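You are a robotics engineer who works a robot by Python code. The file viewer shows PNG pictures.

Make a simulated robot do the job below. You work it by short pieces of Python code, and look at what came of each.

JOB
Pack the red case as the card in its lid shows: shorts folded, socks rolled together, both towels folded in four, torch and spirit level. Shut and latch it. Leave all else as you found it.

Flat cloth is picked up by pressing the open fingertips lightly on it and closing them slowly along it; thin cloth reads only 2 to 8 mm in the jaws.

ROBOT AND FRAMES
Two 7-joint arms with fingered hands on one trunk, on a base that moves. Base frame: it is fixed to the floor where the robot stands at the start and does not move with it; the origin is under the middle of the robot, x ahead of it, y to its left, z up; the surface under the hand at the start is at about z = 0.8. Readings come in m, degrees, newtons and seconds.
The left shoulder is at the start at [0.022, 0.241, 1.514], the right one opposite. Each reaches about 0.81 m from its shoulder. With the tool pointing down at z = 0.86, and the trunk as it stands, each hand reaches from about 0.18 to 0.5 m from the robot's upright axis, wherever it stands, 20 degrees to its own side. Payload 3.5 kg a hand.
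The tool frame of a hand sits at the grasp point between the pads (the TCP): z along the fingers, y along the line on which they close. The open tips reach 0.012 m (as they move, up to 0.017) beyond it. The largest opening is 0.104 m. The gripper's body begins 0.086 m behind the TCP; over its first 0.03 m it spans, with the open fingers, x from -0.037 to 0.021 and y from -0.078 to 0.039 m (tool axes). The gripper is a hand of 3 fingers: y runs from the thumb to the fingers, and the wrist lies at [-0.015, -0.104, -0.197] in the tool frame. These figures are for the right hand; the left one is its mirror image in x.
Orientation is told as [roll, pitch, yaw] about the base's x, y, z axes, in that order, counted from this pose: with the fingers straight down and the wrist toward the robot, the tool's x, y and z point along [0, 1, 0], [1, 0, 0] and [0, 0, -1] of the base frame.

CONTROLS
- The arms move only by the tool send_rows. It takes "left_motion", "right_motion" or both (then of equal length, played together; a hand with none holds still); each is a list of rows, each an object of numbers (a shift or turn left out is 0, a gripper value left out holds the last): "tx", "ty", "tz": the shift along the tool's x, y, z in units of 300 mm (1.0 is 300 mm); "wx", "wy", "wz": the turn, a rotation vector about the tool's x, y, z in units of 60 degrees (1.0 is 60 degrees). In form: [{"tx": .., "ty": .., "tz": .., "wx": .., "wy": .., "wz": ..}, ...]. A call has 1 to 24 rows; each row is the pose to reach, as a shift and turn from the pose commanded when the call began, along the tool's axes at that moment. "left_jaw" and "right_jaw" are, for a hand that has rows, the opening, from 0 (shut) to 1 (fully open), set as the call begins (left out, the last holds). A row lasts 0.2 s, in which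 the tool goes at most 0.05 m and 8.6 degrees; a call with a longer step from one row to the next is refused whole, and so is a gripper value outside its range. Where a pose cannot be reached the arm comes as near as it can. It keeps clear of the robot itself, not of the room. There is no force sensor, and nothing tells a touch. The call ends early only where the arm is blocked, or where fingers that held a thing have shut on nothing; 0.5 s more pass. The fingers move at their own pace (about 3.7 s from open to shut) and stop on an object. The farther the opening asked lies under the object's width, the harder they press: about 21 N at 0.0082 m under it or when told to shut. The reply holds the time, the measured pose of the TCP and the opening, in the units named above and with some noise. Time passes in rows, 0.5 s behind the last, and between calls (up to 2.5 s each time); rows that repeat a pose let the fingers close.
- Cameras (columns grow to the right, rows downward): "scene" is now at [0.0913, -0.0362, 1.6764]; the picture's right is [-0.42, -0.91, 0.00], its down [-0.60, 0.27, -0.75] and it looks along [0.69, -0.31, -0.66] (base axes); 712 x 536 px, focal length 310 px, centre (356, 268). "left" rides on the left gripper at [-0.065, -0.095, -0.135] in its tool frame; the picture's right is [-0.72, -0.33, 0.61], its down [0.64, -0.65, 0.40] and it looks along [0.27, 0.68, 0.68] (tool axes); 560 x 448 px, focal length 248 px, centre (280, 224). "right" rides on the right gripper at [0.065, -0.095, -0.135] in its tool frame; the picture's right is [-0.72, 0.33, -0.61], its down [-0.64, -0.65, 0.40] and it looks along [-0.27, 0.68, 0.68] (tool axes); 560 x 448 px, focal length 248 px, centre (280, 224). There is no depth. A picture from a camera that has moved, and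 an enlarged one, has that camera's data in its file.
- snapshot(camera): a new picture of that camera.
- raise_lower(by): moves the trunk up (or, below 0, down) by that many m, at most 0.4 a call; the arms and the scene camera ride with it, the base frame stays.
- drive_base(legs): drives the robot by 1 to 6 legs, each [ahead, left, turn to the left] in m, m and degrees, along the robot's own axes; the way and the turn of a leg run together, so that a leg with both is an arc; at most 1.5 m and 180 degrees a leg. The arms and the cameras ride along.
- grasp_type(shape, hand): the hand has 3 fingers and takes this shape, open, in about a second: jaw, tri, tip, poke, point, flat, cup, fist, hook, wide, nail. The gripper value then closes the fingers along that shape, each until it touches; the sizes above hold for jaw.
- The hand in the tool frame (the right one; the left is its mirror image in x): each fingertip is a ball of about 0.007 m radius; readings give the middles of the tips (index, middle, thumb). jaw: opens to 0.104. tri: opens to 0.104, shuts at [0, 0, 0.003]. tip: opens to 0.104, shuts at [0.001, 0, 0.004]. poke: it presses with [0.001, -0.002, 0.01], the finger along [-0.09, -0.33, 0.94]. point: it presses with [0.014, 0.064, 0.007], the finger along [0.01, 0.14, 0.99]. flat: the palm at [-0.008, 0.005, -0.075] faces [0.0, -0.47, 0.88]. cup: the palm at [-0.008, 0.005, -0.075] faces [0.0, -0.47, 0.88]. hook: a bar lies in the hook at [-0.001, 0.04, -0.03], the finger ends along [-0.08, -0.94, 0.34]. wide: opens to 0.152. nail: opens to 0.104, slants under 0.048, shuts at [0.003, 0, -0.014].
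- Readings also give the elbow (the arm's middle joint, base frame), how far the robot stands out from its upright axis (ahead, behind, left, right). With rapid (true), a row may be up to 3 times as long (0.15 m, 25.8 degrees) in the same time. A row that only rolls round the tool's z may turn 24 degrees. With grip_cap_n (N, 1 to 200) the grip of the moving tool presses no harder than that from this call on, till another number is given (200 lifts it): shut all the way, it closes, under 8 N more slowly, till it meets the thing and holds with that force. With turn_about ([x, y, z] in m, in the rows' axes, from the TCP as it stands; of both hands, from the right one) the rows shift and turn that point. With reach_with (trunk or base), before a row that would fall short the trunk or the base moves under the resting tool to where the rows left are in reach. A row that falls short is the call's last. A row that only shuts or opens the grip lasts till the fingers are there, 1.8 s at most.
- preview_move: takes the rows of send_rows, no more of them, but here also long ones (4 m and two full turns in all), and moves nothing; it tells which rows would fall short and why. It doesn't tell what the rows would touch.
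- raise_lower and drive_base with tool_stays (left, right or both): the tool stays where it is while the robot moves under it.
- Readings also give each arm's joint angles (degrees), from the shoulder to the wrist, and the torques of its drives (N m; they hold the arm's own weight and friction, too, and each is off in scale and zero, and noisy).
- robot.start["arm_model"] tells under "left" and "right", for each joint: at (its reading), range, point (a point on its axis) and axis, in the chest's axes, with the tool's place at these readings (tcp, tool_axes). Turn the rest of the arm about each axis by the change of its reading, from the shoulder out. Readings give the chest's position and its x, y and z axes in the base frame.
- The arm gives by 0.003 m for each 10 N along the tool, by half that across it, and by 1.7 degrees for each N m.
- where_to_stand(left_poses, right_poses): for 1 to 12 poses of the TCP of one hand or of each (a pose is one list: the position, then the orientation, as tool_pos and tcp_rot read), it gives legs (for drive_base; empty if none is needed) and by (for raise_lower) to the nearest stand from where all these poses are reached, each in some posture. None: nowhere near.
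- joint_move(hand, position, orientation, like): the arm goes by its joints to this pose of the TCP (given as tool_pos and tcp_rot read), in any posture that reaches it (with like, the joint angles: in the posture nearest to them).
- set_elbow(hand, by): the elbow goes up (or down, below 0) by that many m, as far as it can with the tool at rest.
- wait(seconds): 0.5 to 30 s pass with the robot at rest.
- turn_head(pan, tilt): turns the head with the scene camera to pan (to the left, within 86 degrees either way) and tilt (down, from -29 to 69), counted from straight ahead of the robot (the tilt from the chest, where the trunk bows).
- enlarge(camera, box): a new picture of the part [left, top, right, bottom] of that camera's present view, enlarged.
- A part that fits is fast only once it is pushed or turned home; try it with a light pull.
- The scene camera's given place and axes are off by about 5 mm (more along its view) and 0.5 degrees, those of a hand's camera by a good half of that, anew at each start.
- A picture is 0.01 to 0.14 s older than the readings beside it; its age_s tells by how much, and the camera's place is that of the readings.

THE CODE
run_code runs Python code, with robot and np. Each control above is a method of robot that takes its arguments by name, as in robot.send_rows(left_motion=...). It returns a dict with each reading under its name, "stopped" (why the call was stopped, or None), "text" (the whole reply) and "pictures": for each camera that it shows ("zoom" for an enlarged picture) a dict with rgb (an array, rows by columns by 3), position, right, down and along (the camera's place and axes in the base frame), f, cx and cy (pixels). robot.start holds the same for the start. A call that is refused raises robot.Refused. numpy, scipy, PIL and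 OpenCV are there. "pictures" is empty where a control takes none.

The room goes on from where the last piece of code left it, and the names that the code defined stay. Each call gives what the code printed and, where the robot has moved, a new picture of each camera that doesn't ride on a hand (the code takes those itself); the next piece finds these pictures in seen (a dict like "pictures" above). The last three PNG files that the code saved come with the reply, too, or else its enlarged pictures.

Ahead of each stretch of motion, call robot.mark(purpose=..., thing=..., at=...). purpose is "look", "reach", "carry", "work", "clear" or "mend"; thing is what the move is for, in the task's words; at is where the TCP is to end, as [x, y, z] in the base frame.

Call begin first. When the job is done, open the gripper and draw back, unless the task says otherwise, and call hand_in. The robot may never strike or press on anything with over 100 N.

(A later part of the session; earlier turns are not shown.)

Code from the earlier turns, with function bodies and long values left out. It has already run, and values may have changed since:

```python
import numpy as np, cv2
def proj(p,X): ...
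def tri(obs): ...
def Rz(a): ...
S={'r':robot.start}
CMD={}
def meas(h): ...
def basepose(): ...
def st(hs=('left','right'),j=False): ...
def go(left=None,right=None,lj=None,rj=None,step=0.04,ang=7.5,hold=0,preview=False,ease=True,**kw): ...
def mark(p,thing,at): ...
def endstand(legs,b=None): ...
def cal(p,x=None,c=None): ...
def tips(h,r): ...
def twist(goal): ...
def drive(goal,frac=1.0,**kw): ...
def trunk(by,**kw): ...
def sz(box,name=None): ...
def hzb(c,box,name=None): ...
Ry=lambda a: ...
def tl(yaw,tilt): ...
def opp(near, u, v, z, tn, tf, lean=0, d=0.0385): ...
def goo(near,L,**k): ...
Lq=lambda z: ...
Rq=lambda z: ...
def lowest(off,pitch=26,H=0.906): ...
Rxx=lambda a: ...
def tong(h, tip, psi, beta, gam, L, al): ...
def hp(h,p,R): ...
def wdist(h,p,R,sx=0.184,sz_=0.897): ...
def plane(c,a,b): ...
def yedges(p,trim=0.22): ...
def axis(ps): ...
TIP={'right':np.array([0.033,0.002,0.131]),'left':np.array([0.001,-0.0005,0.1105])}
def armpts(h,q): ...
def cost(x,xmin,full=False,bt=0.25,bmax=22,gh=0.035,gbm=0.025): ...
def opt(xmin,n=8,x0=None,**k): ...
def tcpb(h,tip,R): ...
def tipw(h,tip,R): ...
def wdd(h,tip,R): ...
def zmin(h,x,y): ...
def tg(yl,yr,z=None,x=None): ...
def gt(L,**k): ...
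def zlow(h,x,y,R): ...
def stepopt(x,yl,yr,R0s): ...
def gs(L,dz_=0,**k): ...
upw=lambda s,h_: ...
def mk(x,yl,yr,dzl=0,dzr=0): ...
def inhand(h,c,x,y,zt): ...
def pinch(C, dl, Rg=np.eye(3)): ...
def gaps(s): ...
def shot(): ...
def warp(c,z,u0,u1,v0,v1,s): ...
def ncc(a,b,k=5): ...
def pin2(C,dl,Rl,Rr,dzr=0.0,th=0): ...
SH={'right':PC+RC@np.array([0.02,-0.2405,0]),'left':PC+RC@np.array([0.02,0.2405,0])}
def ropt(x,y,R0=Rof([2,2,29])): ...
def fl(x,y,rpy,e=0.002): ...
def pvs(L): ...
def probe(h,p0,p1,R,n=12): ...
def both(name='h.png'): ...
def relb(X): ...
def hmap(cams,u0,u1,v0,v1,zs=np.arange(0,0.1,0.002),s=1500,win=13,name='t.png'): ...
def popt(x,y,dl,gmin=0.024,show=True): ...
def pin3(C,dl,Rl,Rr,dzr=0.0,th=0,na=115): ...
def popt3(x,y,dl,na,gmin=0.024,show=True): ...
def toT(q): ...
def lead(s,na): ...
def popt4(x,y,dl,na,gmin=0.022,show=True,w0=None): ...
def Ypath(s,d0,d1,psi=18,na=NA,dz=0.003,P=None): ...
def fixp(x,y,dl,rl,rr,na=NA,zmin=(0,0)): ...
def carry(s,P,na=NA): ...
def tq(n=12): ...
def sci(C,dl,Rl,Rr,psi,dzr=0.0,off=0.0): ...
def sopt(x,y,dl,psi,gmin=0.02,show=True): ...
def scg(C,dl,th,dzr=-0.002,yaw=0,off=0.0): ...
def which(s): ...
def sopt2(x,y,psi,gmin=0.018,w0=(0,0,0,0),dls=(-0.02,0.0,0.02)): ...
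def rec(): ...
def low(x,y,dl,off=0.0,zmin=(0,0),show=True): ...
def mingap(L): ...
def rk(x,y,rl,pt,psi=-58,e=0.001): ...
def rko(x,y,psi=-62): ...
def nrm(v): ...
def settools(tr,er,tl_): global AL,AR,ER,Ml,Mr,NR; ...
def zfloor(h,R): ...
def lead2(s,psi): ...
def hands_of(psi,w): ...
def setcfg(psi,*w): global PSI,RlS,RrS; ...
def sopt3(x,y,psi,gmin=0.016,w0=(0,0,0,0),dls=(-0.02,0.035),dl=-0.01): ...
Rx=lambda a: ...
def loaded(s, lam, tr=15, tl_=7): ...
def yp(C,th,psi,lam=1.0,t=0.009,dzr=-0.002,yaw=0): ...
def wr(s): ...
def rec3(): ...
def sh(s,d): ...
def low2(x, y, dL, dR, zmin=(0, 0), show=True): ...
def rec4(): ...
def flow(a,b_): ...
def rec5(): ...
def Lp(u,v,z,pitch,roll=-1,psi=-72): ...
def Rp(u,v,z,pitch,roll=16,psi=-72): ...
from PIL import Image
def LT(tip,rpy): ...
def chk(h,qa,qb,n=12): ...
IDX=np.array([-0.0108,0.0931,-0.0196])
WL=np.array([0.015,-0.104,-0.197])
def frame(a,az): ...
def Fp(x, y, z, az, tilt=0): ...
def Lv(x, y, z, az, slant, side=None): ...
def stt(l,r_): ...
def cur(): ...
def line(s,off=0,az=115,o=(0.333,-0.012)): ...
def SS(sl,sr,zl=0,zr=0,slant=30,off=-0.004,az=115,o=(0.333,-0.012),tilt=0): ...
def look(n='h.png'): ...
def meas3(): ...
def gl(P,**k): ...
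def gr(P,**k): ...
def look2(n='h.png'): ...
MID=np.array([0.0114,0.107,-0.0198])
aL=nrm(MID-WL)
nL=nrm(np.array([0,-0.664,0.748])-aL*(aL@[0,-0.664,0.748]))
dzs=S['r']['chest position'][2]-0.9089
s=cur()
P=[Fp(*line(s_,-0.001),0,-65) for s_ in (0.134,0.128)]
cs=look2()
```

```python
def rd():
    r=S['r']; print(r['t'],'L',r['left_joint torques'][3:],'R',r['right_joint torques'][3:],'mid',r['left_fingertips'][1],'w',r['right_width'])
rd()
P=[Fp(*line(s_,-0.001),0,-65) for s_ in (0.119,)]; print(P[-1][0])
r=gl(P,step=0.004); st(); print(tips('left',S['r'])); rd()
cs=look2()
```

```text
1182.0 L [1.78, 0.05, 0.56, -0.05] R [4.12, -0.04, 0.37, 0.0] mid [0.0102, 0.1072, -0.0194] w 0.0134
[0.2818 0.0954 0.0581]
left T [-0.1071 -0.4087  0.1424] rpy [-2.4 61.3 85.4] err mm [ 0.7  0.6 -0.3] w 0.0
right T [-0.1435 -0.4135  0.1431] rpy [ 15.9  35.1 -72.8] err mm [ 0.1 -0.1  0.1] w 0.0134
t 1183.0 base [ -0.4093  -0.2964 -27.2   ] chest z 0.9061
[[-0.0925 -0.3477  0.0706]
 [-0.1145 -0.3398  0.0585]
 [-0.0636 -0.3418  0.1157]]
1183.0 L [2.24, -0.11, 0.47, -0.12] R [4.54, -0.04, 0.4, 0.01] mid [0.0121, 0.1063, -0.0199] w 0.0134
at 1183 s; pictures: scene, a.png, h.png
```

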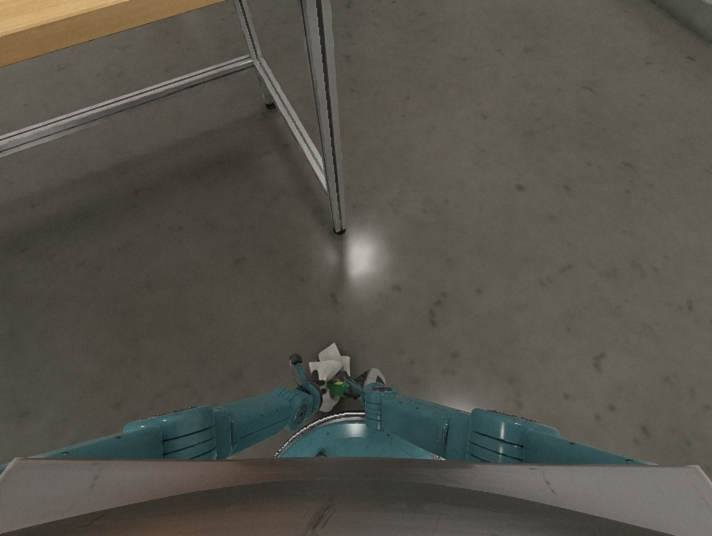

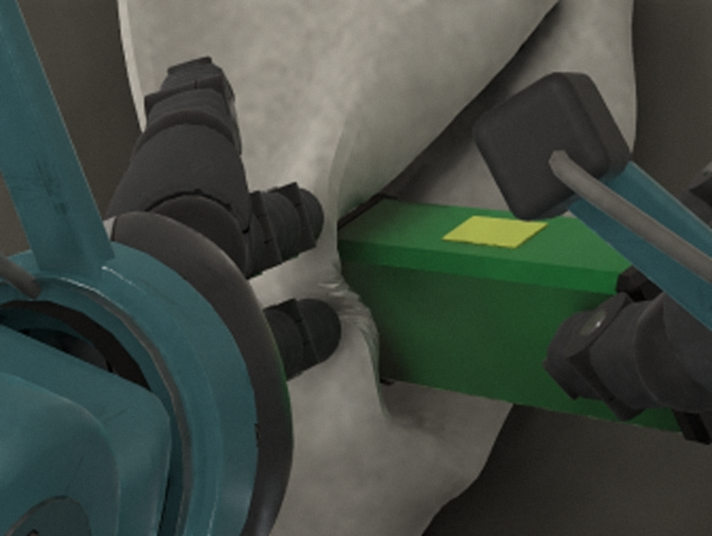

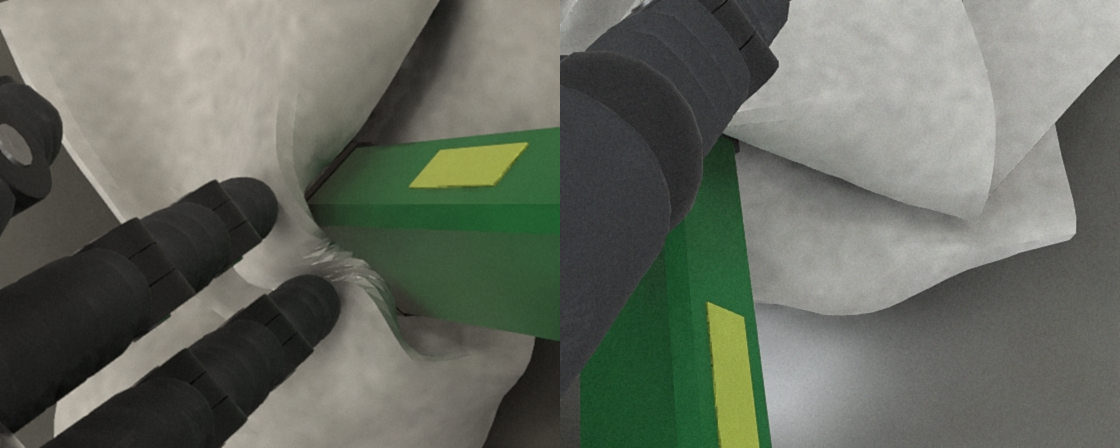

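```python
H,Q=hmap([cs[0],cs[1]],-0.16,-0.06,-0.39,-0.29,s=4000,win=15,zs=np.arange(0.02,0.09,0.001))
print('rear corner',tri([(cs[0],385,383),(cs[1],404,315)]))
print('front corner',tri([(cs[0],388,197),(cs[1],358,143)]))
print('fingertip',tri([(cs[0],315,325),(cs[1],312,300)]))
print('fold end',tri([(cs[0],388,420),(cs[1],412,358)]))
print('wrinkle',tri([(cs[0],348,300),(cs[1],343,262)]))
p,R=meas('right'); M=R@Mr; t_=p+R@TIP['right']; print(t_,M.T)
for e in (-0.0165,0.0165):
  for n in (-0.0105,0.0105): X=t_+M[:,0]*e+M[:,1]*n; print(e,n,X,proj(cs[0],X),proj(cs[1],X))
```

```text
rear corner (array([-0.1305, -0.3499,  0.0462]), [array([-2.7, -2.6]), array([3.5, 1.5])])
front corner (array([-0.096 , -0.3676,  0.051 ]), [array([-0.1, -0.4]), array([0.2, 0.4])])
fingertip (array([-0.1141, -0.3426,  0.0624]), [array([0.6, 0.9]), array([-0.9, -0.7])])
fold end (array([-0.1378, -0.348 ,  0.0568]), [array([-3.5, -2.9]), array([4.6, 1.5])])
wrinkle (array([-0.1125, -0.3511,  0.0593]), [array([0.6, 1. ]), array([-0.9, -0.7])])
[-0.1138 -0.3512  0.0337] [[ 0.9595 -0.041   0.2786]
 [ 0.0979 -0.8791 -0.4665]
 [ 0.2641  0.4749 -0.8395]]
-0.0165 -0.0105 [-0.1307 -0.3412  0.034 ] [352.6359 398.462 ] [386.6948 333.0902]
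-0.0165 0.0105 [-0.1286 -0.3597  0.0242] [425.5293 350.3427] [448.747  261.3582]
0.0165 -0.0105 [-0.099  -0.3426  0.0432] [296.5881 261.9718] [284.5947 231.1729]
0.0165 0.0105 [-0.097  -0.3611  0.0334] [370.0992 215.8613] [353.7982 161.6383]
at 1183 s; pictures: t.png
```

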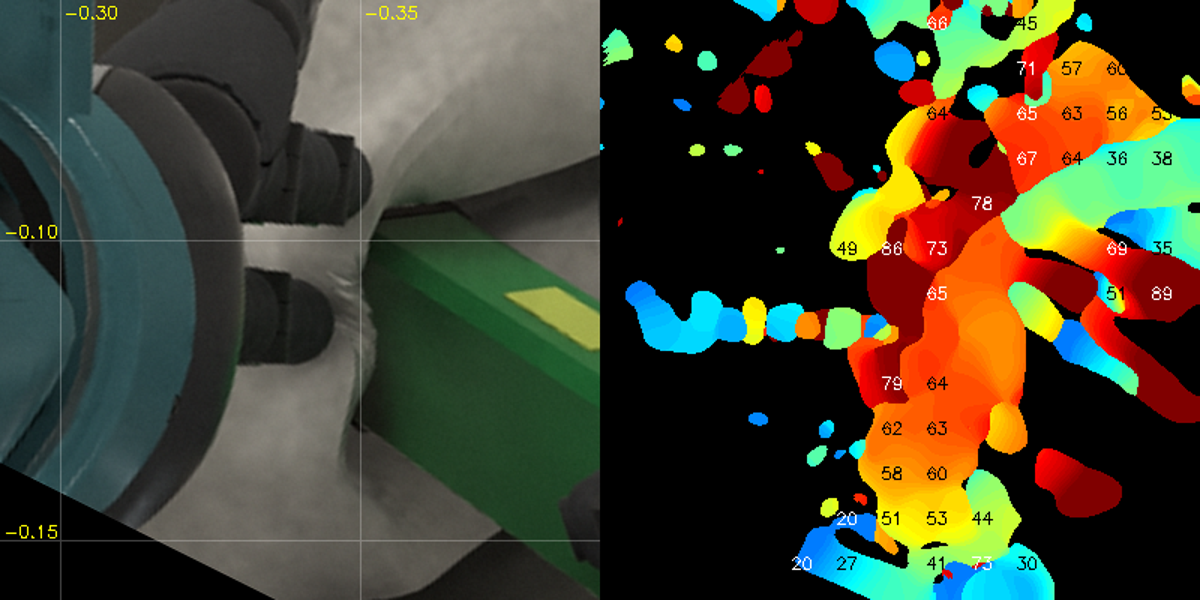

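```python
def face():
    p,R=CMD['right']; return p+R@TIP['right'],R@Mr
def fstate():
    t_,M=face(); p,R=CMD['left']; d=M.T@(p+R@MID-t_); return np.array([d[0],-d[1]-0.0105-0.007,-d[2]])   # side, gap, up
def fpose(e,g,t,R=None,fc=None):
    t_,M=face() if fc is None else fc; X=t_+M@np.array([e,-(g+0.0175),-t]); R=CMD['left'][1] if R is None else R
    return X-R@MID,R
print(fstate()); e0,g0,t0=fstate()
P=[fpose(e0-0.001,g0-0.001,t0+0.005),fpose(e0-0.004,g0-0.001,t0+0.025)]
r=go(left=P,step=0.005); st(); rd(); print(fstate(),tips('left',S['r'])[1])
cs=look2()
```

```text
[0.0052 0.0032 0.0157]
left T [-0.118  -0.4209  0.1619] rpy [-1.9 61.3 85.7] err mm [ 0.1  1.  -0.2] w 0.0
right T [-0.1435 -0.4131  0.1432] rpy [ 16.   35.2 -72.7] err mm [0.2 0.3 0.2] w 0.0134
t 1185.1 base [ -0.4093  -0.2964 -27.2   ] chest z 0.9063
1185.1 L [2.97, 0.06, 0.33, -0.03] R [4.1, 0.01, 0.37, -0.02] mid [0.0109, 0.1042, -0.0156] w 0.0134
[0.0012 0.0022 0.0407] [-0.1246 -0.3568  0.0778]
at 1185 s; pictures: scene, a.png, h.png
```

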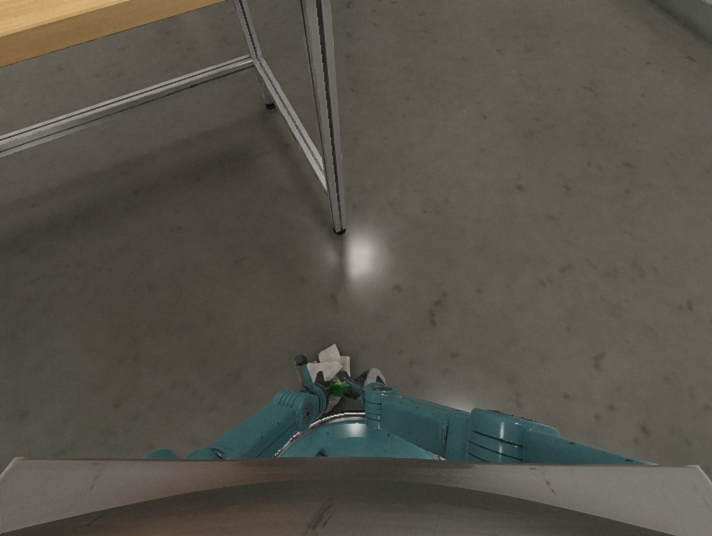

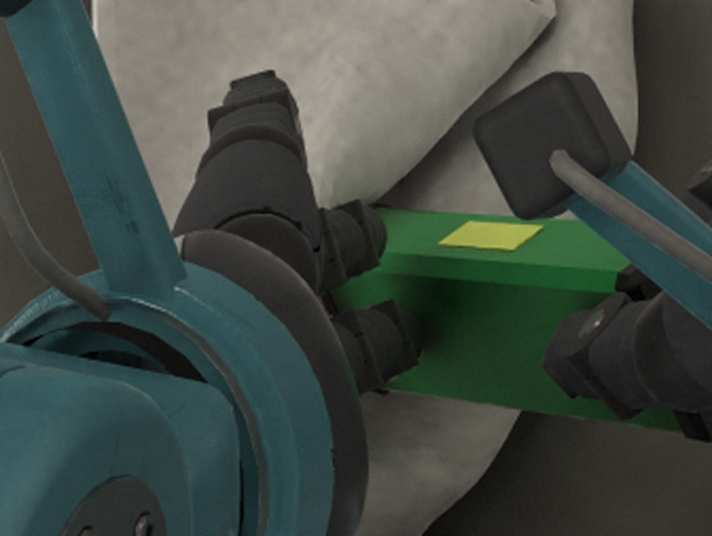

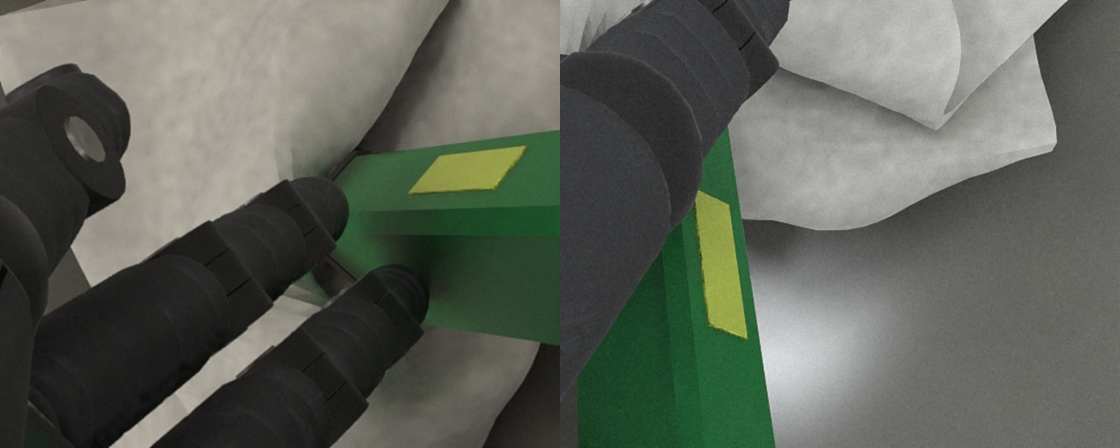

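```python
P=[Fp(0.262,0.135,0.09,-65),Fp(0.25,0.2,0.11,-65)]
r=gl(P); st(); 
c2=cal(hzb('right',[60,170,340,394],'b.png')); c3=cal(hzb('left',[210,160,430,336],'h.png')); c1=cal(sz([280,335,380,410],'a.png'))
H,Q=hmap([c1,c2],-0.19,0.01,-0.47,-0.25,s=2000,win=11)
```

```text
left T [-0.0899 -0.3106  0.1859] rpy [-4.2 54.5 83.9] err mm [ 0.2  0.6 -0.1] w 0.0
right T [-0.1436 -0.4129  0.1431] rpy [ 16.   35.3 -72.7] err mm [0.  0.5 0.1] w 0.0132
t 1186.5 base [ -0.4093  -0.2964 -27.2   ] chest z 0.9058
at 1187 s; pictures: scene, h.png, a.png, t.png
```

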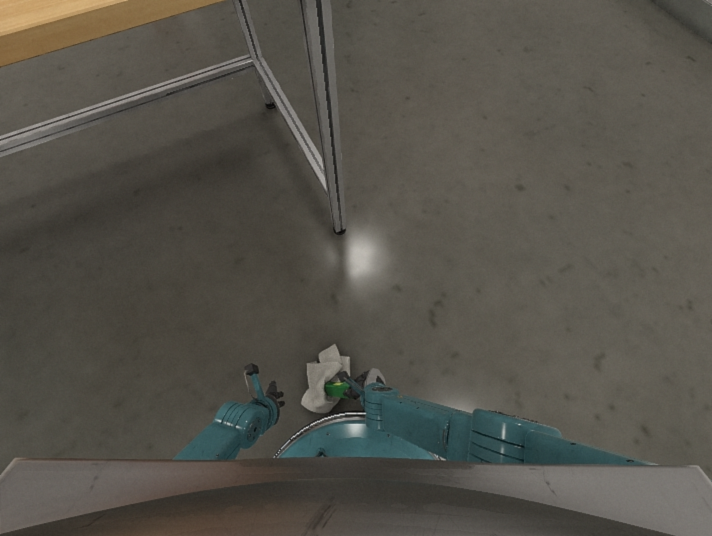

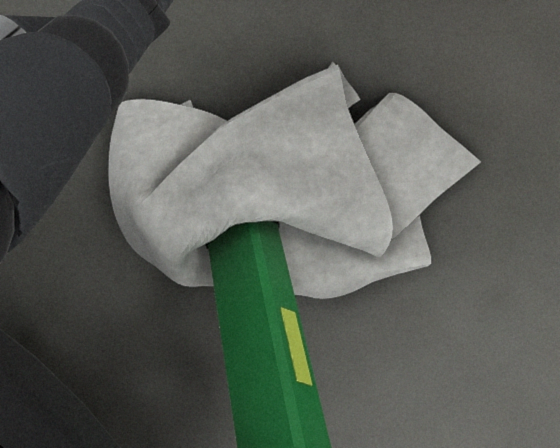

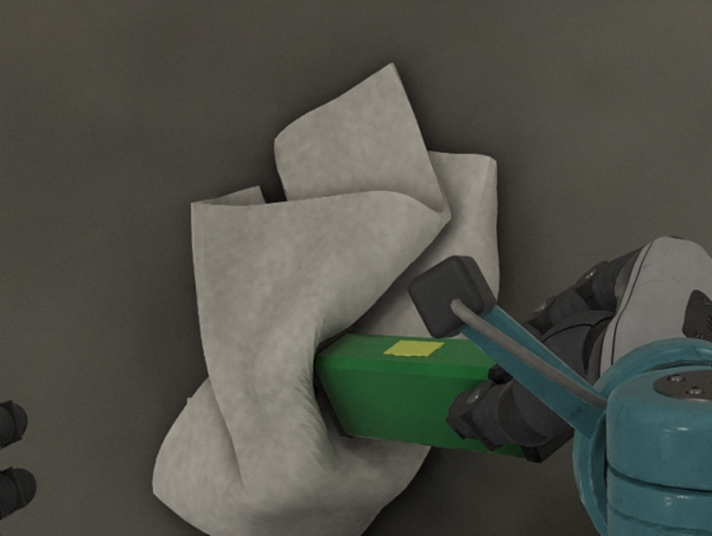

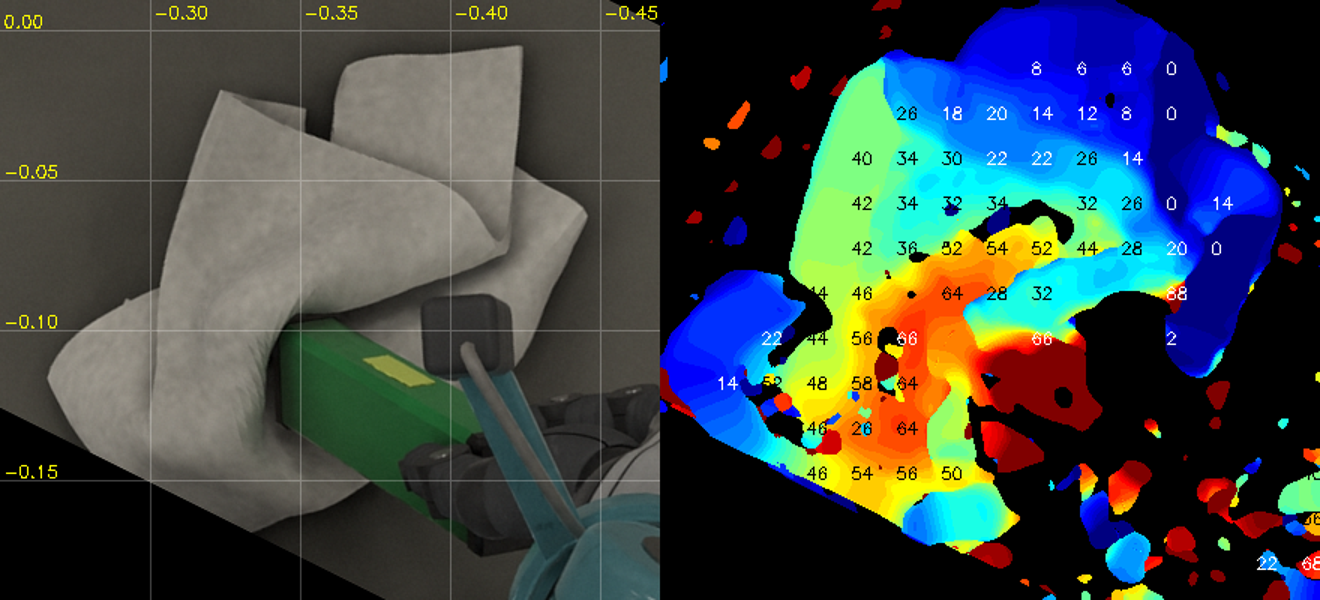

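```python
def ok_r(p,R):
    t=go(right=[tipw('right',p,R)],preview=True,step=0.2,ang=25)
    return 'every' in t, t
res=[]
for az in (75,95,115):
  for y in (0.105,0.125):
    for x in (0.27,0.285,0.30,0.315,0.33):
        p,R=Lv(x,y,0,az,34); o,t=ok_r(p+[0,0,0.0005],R)
        if o:
            M=R@Mr; edge=p-M[:,1]*0.0105; print(az,y,x,'tip z',p[2].round(4),'edge',edge,'e',M[:,0]); break
    else: print(az,y,t)
```

```text
75 0.105 0.33 tip z 0.0461 edge [0.3319 0.1135 0.052 ] e [ 0.9636 -0.2582  0.0698]
75 0.125 0.33 tip z 0.0549 edge [0.3319 0.1335 0.0607] e [ 0.9636 -0.2582  0.0698]
95 0.105 0.315 tip z 0.0438 edge [0.313  0.1136 0.0494] e [0.9744 0.0853 0.2079]
95 0.125 0.315 tip z 0.052 edge [0.313  0.1336 0.0577] e [0.9744 0.0853 0.2079]
115 0.105 0.3 tip z 0.0437 edge [0.2947 0.1123 0.049 ] e [0.8619 0.4019 0.309 ]
115 0.125 0.3 tip z 0.0511 edge [0.2947 0.1323 0.0565] e [0.8619 0.4019 0.309 ]
at 1187 s; pictures: scene
```

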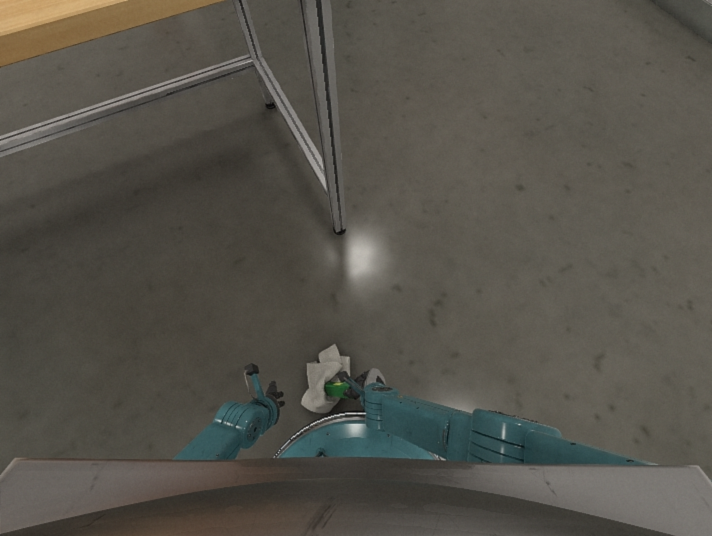

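```python
cl=cal(sz([310,195,370,240],'a.png'))
Image.fromarray(np.hstack([c2['rgb'],robot.snapshot(camera='left')['pictures']['left']['rgb']])).save('b.png')
```

```text
at 1187 s; pictures: a.png, b.png
```

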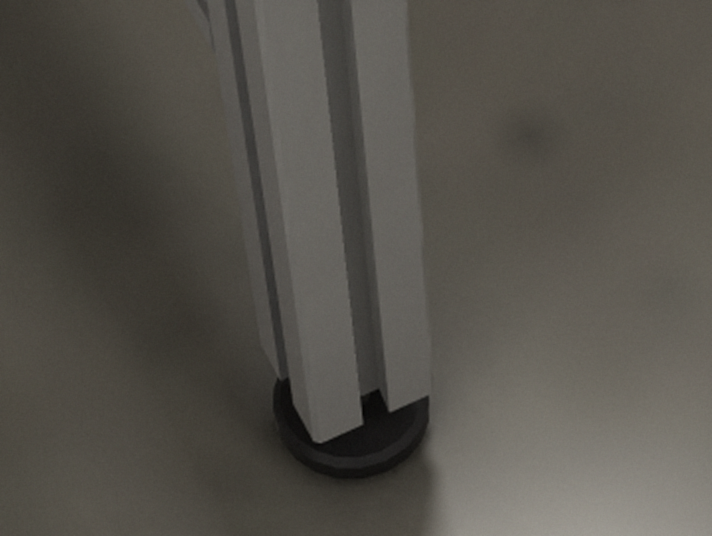

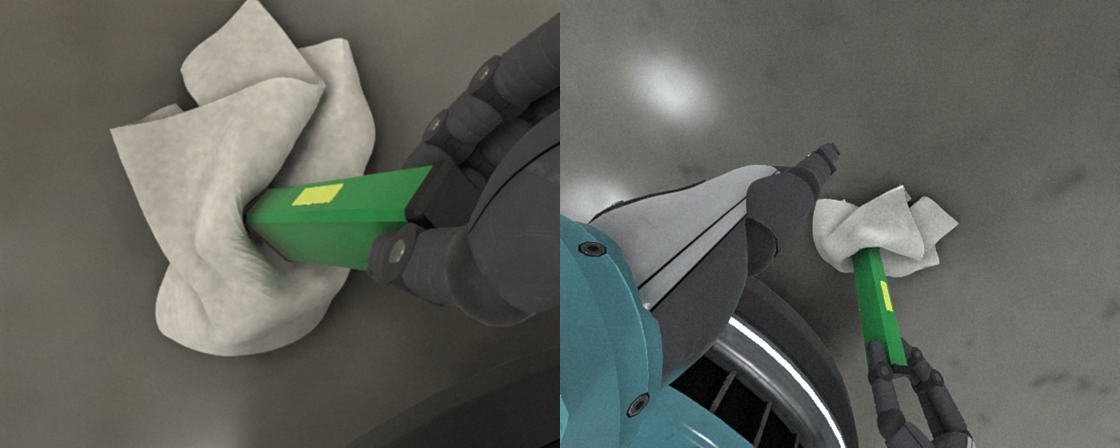

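```python
c1=cal(sz([280,335,390,418],'a.png'))
H,Q=hmap([c1,c2,c3],-0.2,0.02,-0.47,-0.25,s=2000,win=11)
OUT=np.array([[-0.11,-0.267],[-0.15,-0.29],[-0.172,-0.33],[-0.15,-0.375],[-0.115,-0.425],[-0.06,-0.447],[-0.005,-0.425],[-0.01,-0.365],[-0.02,-0.323]])
goal=(-0.151,-0.659,60)
def arcchk(goal,n=12):
    tw=twist(goal)
    for f in np.linspace(0,1,n):
        e=endstand([list(tw*f)]); print(np.round(e,3),np.linalg.norm(OUT-e[:2],axis=1).min().round(3))
arcchk(goal)
```

```text
[ -0.409  -0.296 -27.2  ] 0.24
[ -0.416  -0.341 -19.273] 0.244
[ -0.422  -0.385 -11.345] 0.256
[-0.428 -0.429 -3.418] 0.275
[-0.435 -0.473  4.509] 0.299
[-0.441 -0.517 12.436] 0.324
[-0.447 -0.562 20.364] 0.351
[-0.454 -0.606 28.291] 0.381
[-0.46  -0.65  36.218] 0.412
[-0.466 -0.694 44.145] 0.443
[-0.473 -0.738 52.073] 0.476
[-0.479 -0.783 60.   ] 0.51
at 1187 s; pictures: a.png, t.png
```

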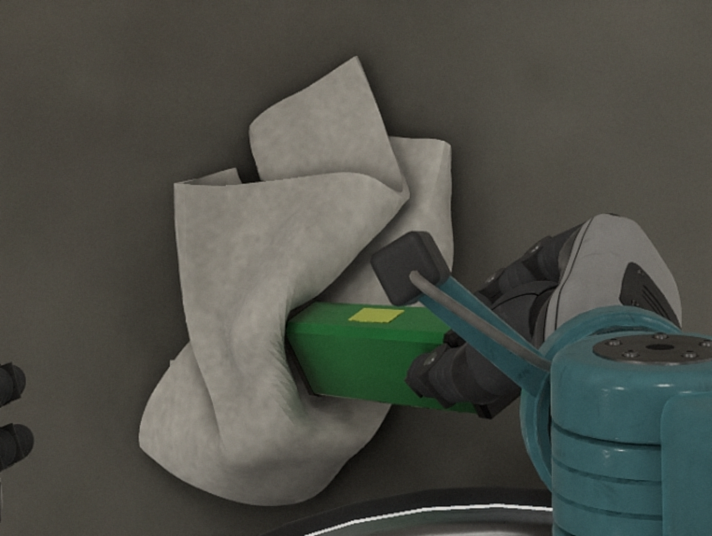

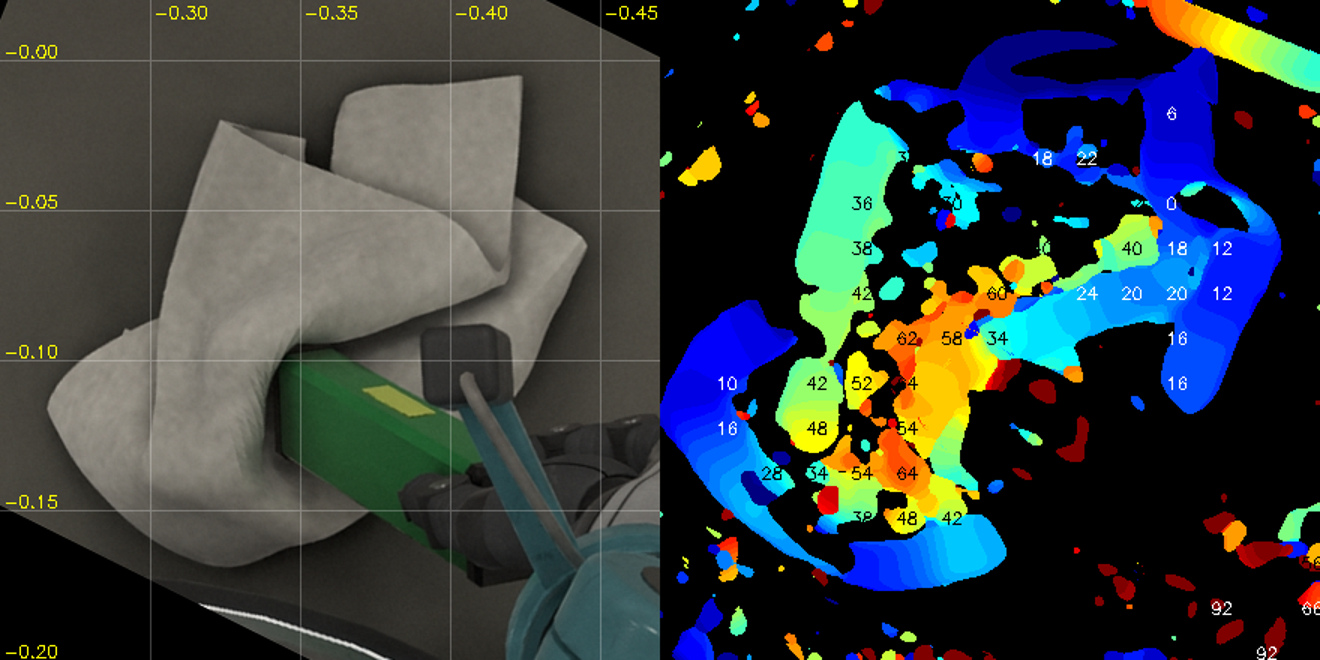

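```python
def arcchk(goal,n=9,pts=None):
    tw=twist(goal); b0=basepose(); pts=OUT if pts is None else pts
    for f in np.linspace(0,1,n):
        th=np.radians(tw[2])*f; a,l=tw[0]*f,tw[1]*f
        A,Bq=(np.sin(th)/th,(1-np.cos(th))/th) if abs(th)>1e-6 else (1,0)
        e=b0[:2]+(Rz(b0[2])@[A*a-Bq*l,Bq*a+A*l,0])[:2]; print(np.round(e,3),round(b0[2]+tw[2]*f),np.linalg.norm(pts-e,axis=1).min().round(3))
arcchk(goal)
```

```text
[-0.409 -0.296] -27 0.24
[-0.412 -0.358] -16 0.242
[-0.403 -0.418] -5 0.248
[-0.383 -0.476] 6 0.254
[-0.353 -0.529] 16 0.255
[-0.313 -0.576] 27 0.248
[-0.264 -0.614] 38 0.241
[-0.21  -0.642] 49 0.237
[-0.151 -0.659] 60 0.231
at 1187 s; pictures: none, as the robot has not moved
```

```python
s=cur()
mark('mend','white towel',[-0.083,-0.34,0.14])
r=gr([(s[2]+[0.004,-0.012,0.012],s[3]),Lv(0.325,0.04,0.10,115,32)])
drive(goal); b=basepose()
c2=cal(hzb('right',[60,170,340,394],'b.png')); c3=cal(hzb('left',[210,160,430,336],'h.png')); c1=cal(sz([265,330,375,413],'a.png'))
H,Q=hmap([c1,c2],-0.2,0.02,-0.47,-0.25,s=2000,win=11)
```

```text
cut short leg 1
left T [-0.1185 -0.3377  0.1858] rpy [ -4.2  54.5 173. ] err mm [0. 0. 0.] w 0.0
right T [ 0.0439 -0.3842  0.2069] rpy [18.2 35.9 18.6] err mm [0. 0. 0.] w 0.0132
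t 1191.8 base [-0.1399 -0.6511 62.    ] chest z 0.9063
at 1192 s; pictures: scene, h.png, a.png, t.png
```

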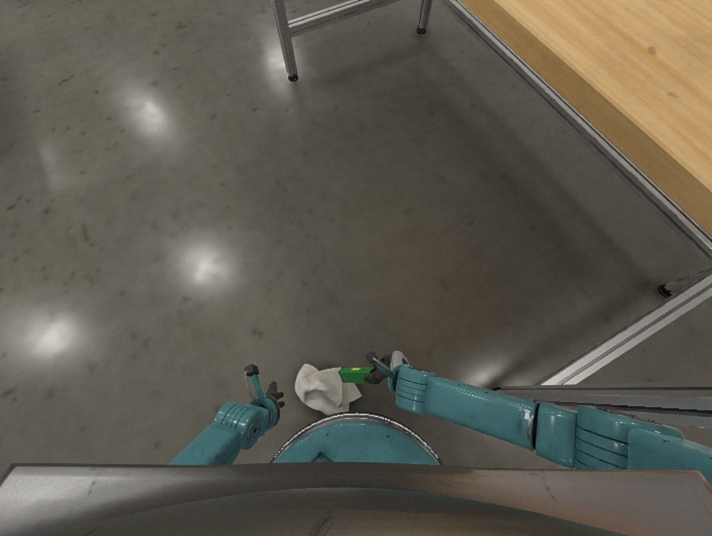

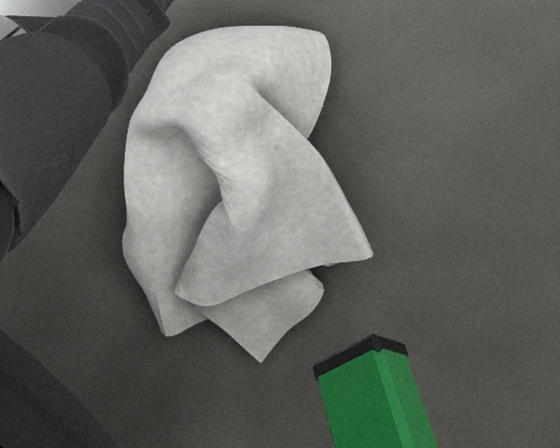

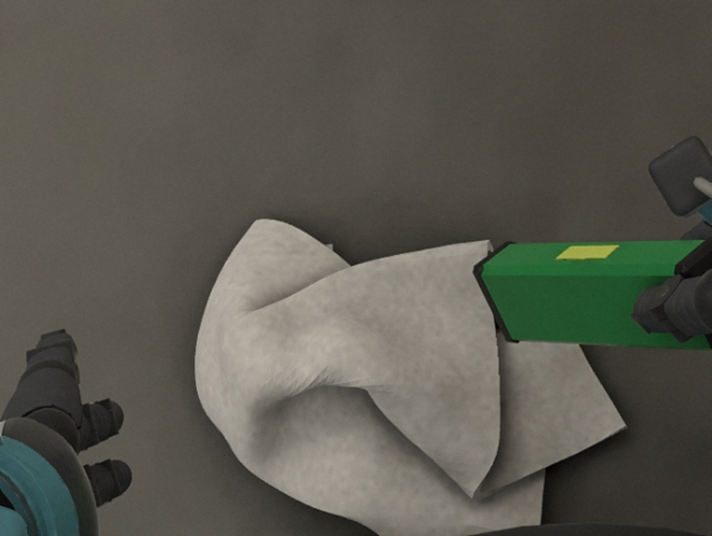

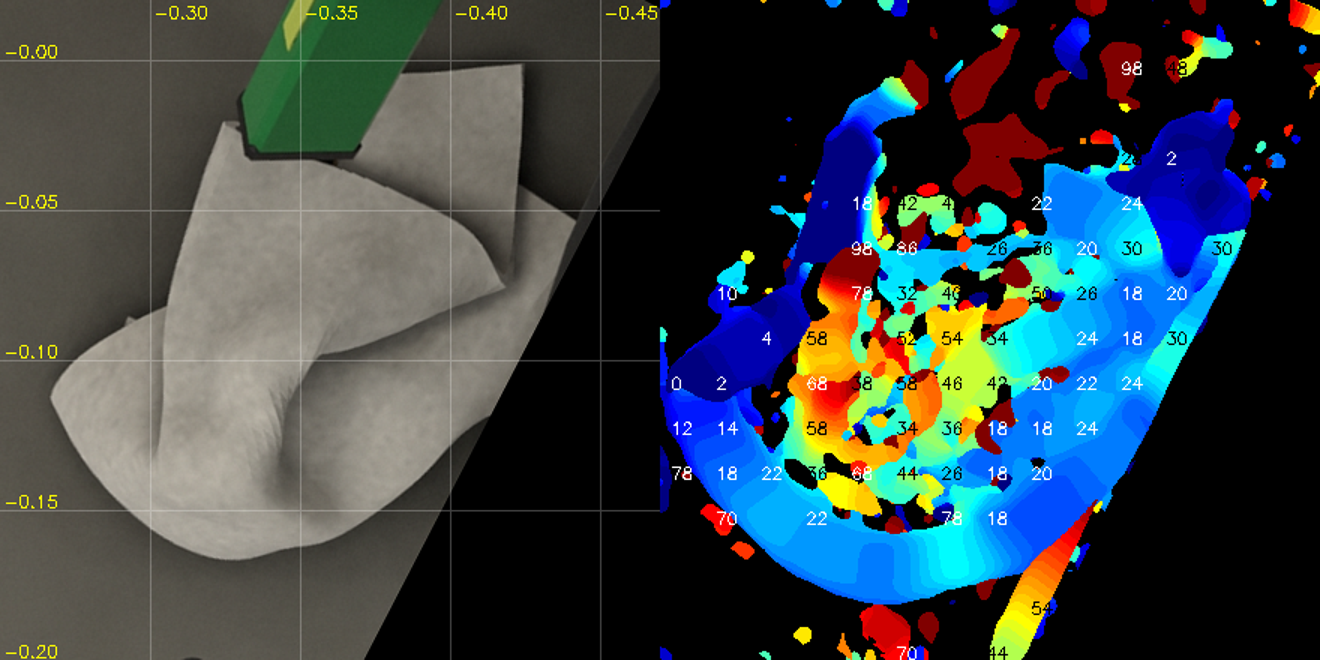

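```python
print(S['r']['stopped']); print(S['r']['text'])
H,Q=hmap([c1,c3],-0.2,0.02,-0.47,-0.25,s=2000,win=11)
```

```text
None
t: 1191.8
left_tool_pos: [-0.0476, -0.3547, 0.1858]
left_tcp_rot: [-4.2, 54.5, -175.3]
left_width: 0.0
left_shape: flat
left_fingertips: [[-0.0105, 0.0927, -0.0194], [0.0109, 0.1064, -0.02], [-0.04, 0.0571, -0.0471]]
left_joint angles: [3.6, 11.2, -25.0, 67.3, 18.5, -26.2, 125.7]
left_joint torques: [-1.47, 0.44, -0.08, 2.87, 0.05, 0.22, -0.06]
left_elbow: [-0.256, -0.505, 0.615]
right_tool_pos: [0.1209, -0.3673, 0.2069]
right_tcp_rot: [18.2, 35.9, 30.3]
right_width: 0.0132
right_shape: jaw
right_fingertips: [[0.0051, 0.0134, 0.0034], [-0.0104, 0.0131, 0.0056], [0.0016, -0.0182, 0.0035]]
right_joint angles: [33.3, 17.3, -78.0, 69.5, -1.9, -42.7, 134.8]
right_joint torques: [3.11, -1.34, 0.9, 5.2, -0.09, 0.26, 0.0]
right_elbow: [0.349, -0.543, 0.602]
trunk travel left (down, up): [0.0, 0.754]
robot x, y, heading: [-0.005, -0.6659, 73.7]
stands out: [0.38, 0.24, 0.36, 0.38]
chest position: [0.0434, -0.5058, 0.9063]
chest axes: [[0.2478, 0.8455, -0.473], [-0.9596, 0.2813, 0.0], [0.1331, 0.4539, 0.8811]]
head pan, tilt: [0.0, 68.7]
cut short: leg 1
at 1192 s; pictures: t.png
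```

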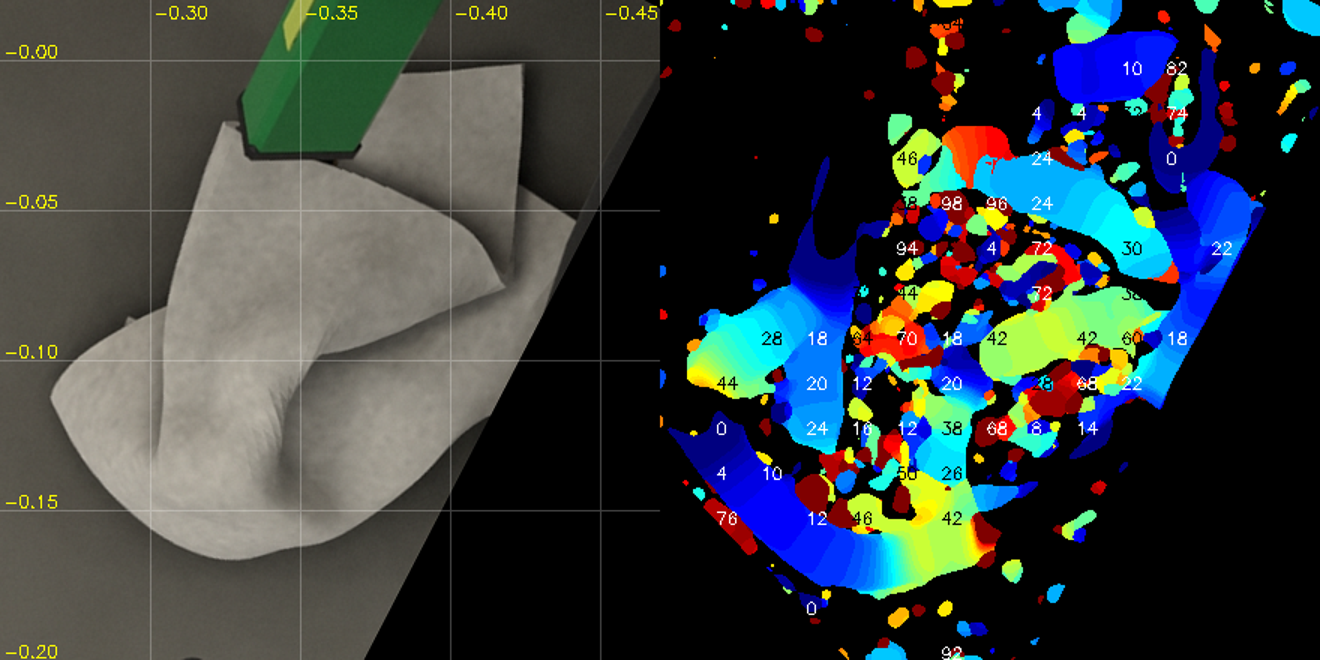

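```python
O=(0.303,0.10); AZ=113
def S2(sl,sr,zl=0,zr=0,slant=33,off=-0.002): return SS(sl,sr,zl,zr,slant,off,AZ,O)
L=[S2(0.105,-0.075,0.07,0.06),S2(0.10,-0.075),S2(0.085,-0.055),S2(0.072,-0.04)]
for s in L: print(s[0],s[2],toT(s[0]),toT(s[2]))
print(gs(L,preview=True))
r=gs(L[:2],step=0.03); r=gs(L[2:],step=0.012); st()
def look3(n='h.png'):
    a=hzb('right',[70,200,270,360]); c=hzb('left',[200,140,400,300]); d=sz([280,350,365,414],'a.png'); Image.fromarray(np.hstack([a['rgb'],c['rgb']])).save(n); return cal(d),cal(a),cal(c)
cs=look3()
H,Q=hmap(cs[:2],-0.19,-0.01,-0.42,-0.26,s=2500,win=13)
```

```text
[0.2601 0.1959 0.07  ] [0.3323 0.031  0.06  ] [-0.1908 -0.3294  0.07  ] [-0.0113 -0.3431  0.06  ]
[0.2621 0.1913 0.0451] [0.3323 0.031  0.0263] [-0.1858 -0.3298  0.0451] [-0.0113 -0.3431  0.0263]
[0.2679 0.1775 0.0465] [0.3245 0.0494 0.0292] [-0.1708 -0.3312  0.0465] [-0.0312 -0.3414  0.0292]
[0.273  0.1655 0.048 ] [0.3186 0.0632 0.0319] [-0.1579 -0.3323  0.048 ] [-0.0461 -0.3401  0.0319]
every row is in reach
left T [-0.082  -0.3314  0.1272] rpy [ -4.6  56.6 171.1] err mm [ 0.1 -0.2  0. ] w 0.0
right T [ 0.0206 -0.3758  0.1375] rpy [19.3 36.7 17.4] err mm [ 0.7 -0.1 -0.1] w 0.0132
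t 1196.1 base [-0.1402 -0.651  61.9   ] chest z 0.9066
at 1196 s; pictures: scene, a.png, h.png, t.png
```

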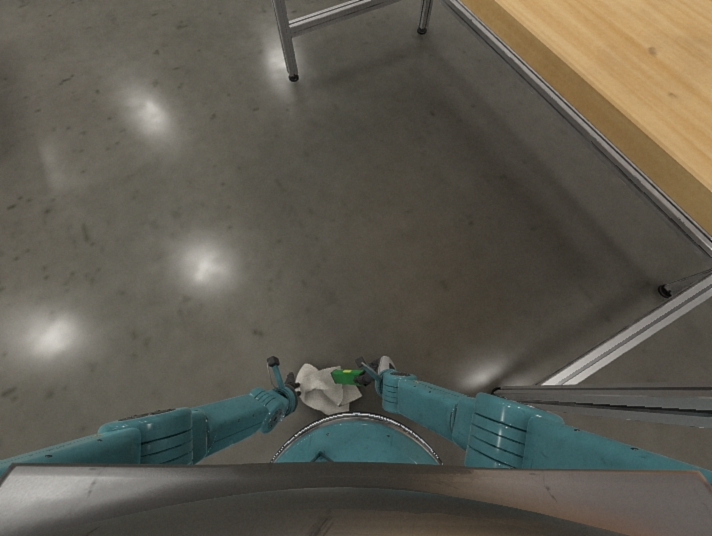

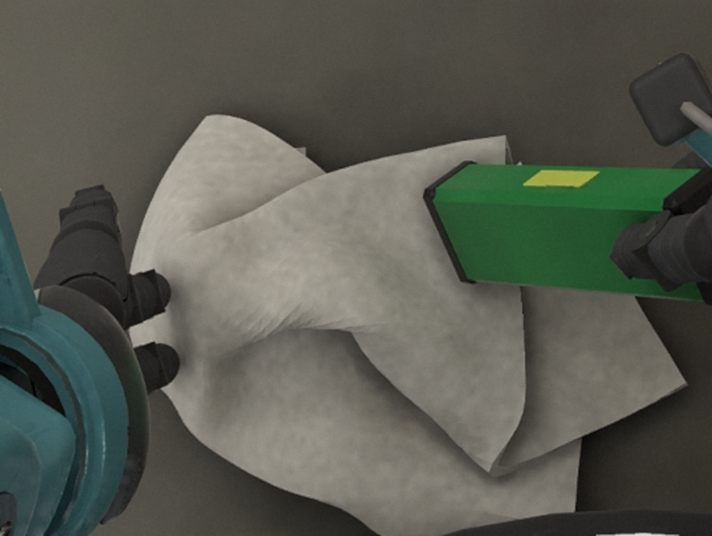

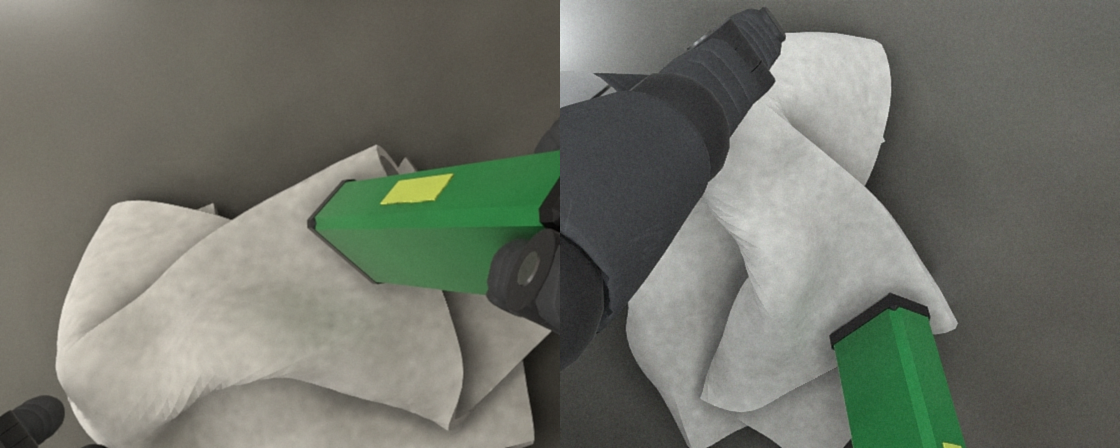

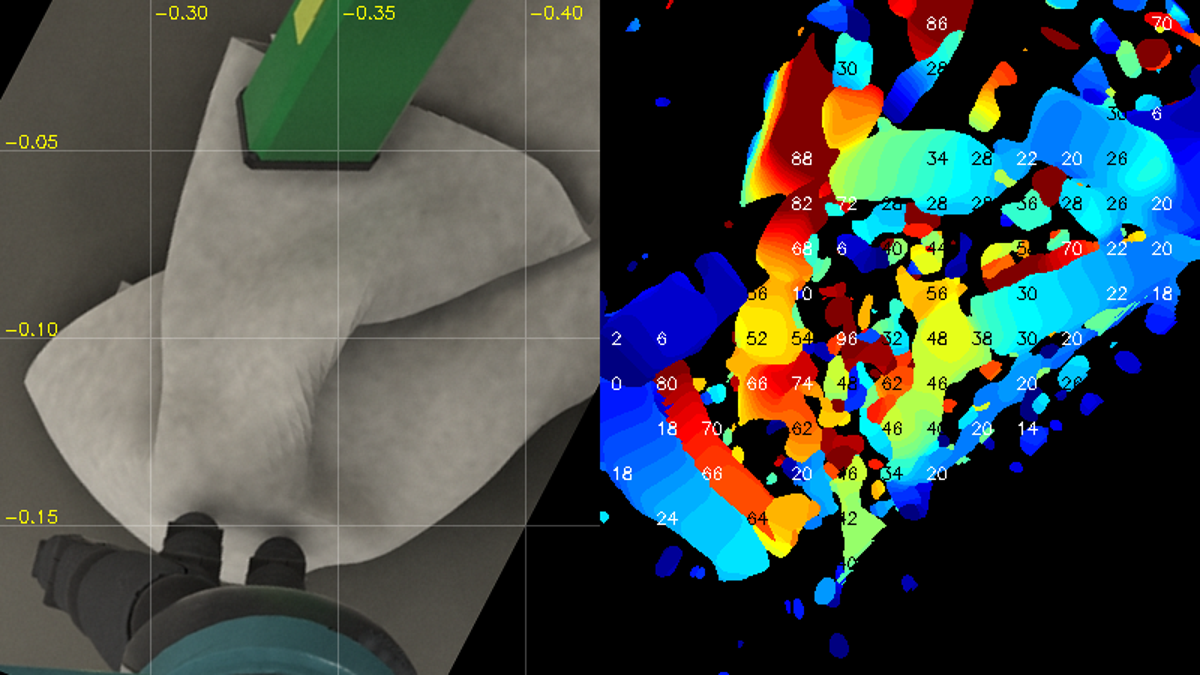

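```python
print(tri([(cs[0],505,136),(cs[1],377,146),(cs[2],956-560,327)]))
print(tri([(cs[0],493,473),(cs[1],450,430),(cs[2],702-560,400)]))
print(tri([(cs[0],208,115),(cs[1],114,203),(cs[2],882-560,42)]))
```

```text
(array([-0.019 , -0.3199,  0.0305]), [array([ 0.8, -5.3]), array([-0.7, -0.5]), array([-5.2,  1.3])])
(array([-0.0724, -0.4168,  0.0262]), [array([ 0. , -5.5]), array([ 1.9, -2.5]), array([-5.7,  0.6])])
(array([-0.1139, -0.2595,  0.0031]), [array([-0.8, -6.4]), array([ 0.2, -0.5]), array([-5.7,  3. ])])
at 1196 s; pictures: none, as the robot has not moved
```

```python
OFF={'scene':np.array([0,5.7])/cs[0]['f'],'right':np.array([-0.5,1.1])/cs[1]['f'],'left':np.array([5.5,-1.6])/cs[2]['f']}
def fx(c):
    q=dict(c); o=OFF[c['cam']]*c['f']; q['cx']+=o[0]; q['cy']+=o[1]; return q
H,Q=hmap([fx(c) for c in cs[:2]],-0.19,-0.01,-0.42,-0.26,s=2500,win=13)
```

```text
at 1196 s; pictures: t.png
```

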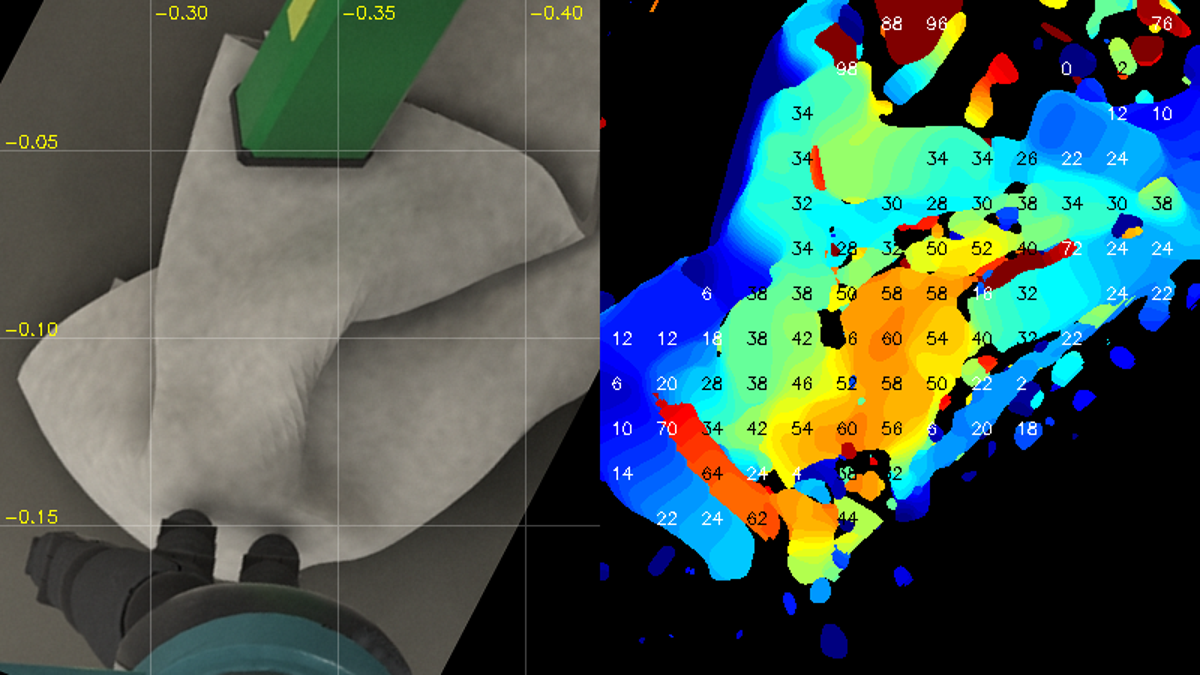

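```python
def meas4(u0=-0.17,u1=-0.03,v0=-0.40,v1=-0.27):
    global cs
    cs=[fx(c) for c in look3()]; rd(); print(tips('left',S['r'])[:2],face()[0]); return hmap(cs[:2],u0,u1,v0,v1,s=3000,win=13,zs=np.arange(0.0,0.12,0.002))
L=[S2(0.066,-0.025,off=0.004),S2(0.052,-0.008,off=0.005)]
r=gs(L,step=0.01); H,Q=meas4()
```

```text
1197.6 L [1.4, -0.06, 0.22, -0.1] R [2.83, -0.04, 0.2, 0.02] mid [0.0109, 0.1064, -0.02] w 0.0132
[[-0.1277 -0.3067  0.0642]
 [-0.1373 -0.3267  0.0518]] [-0.0778 -0.3373  0.0391]
at 1198 s; pictures: scene, a.png, h.png, t.png
```

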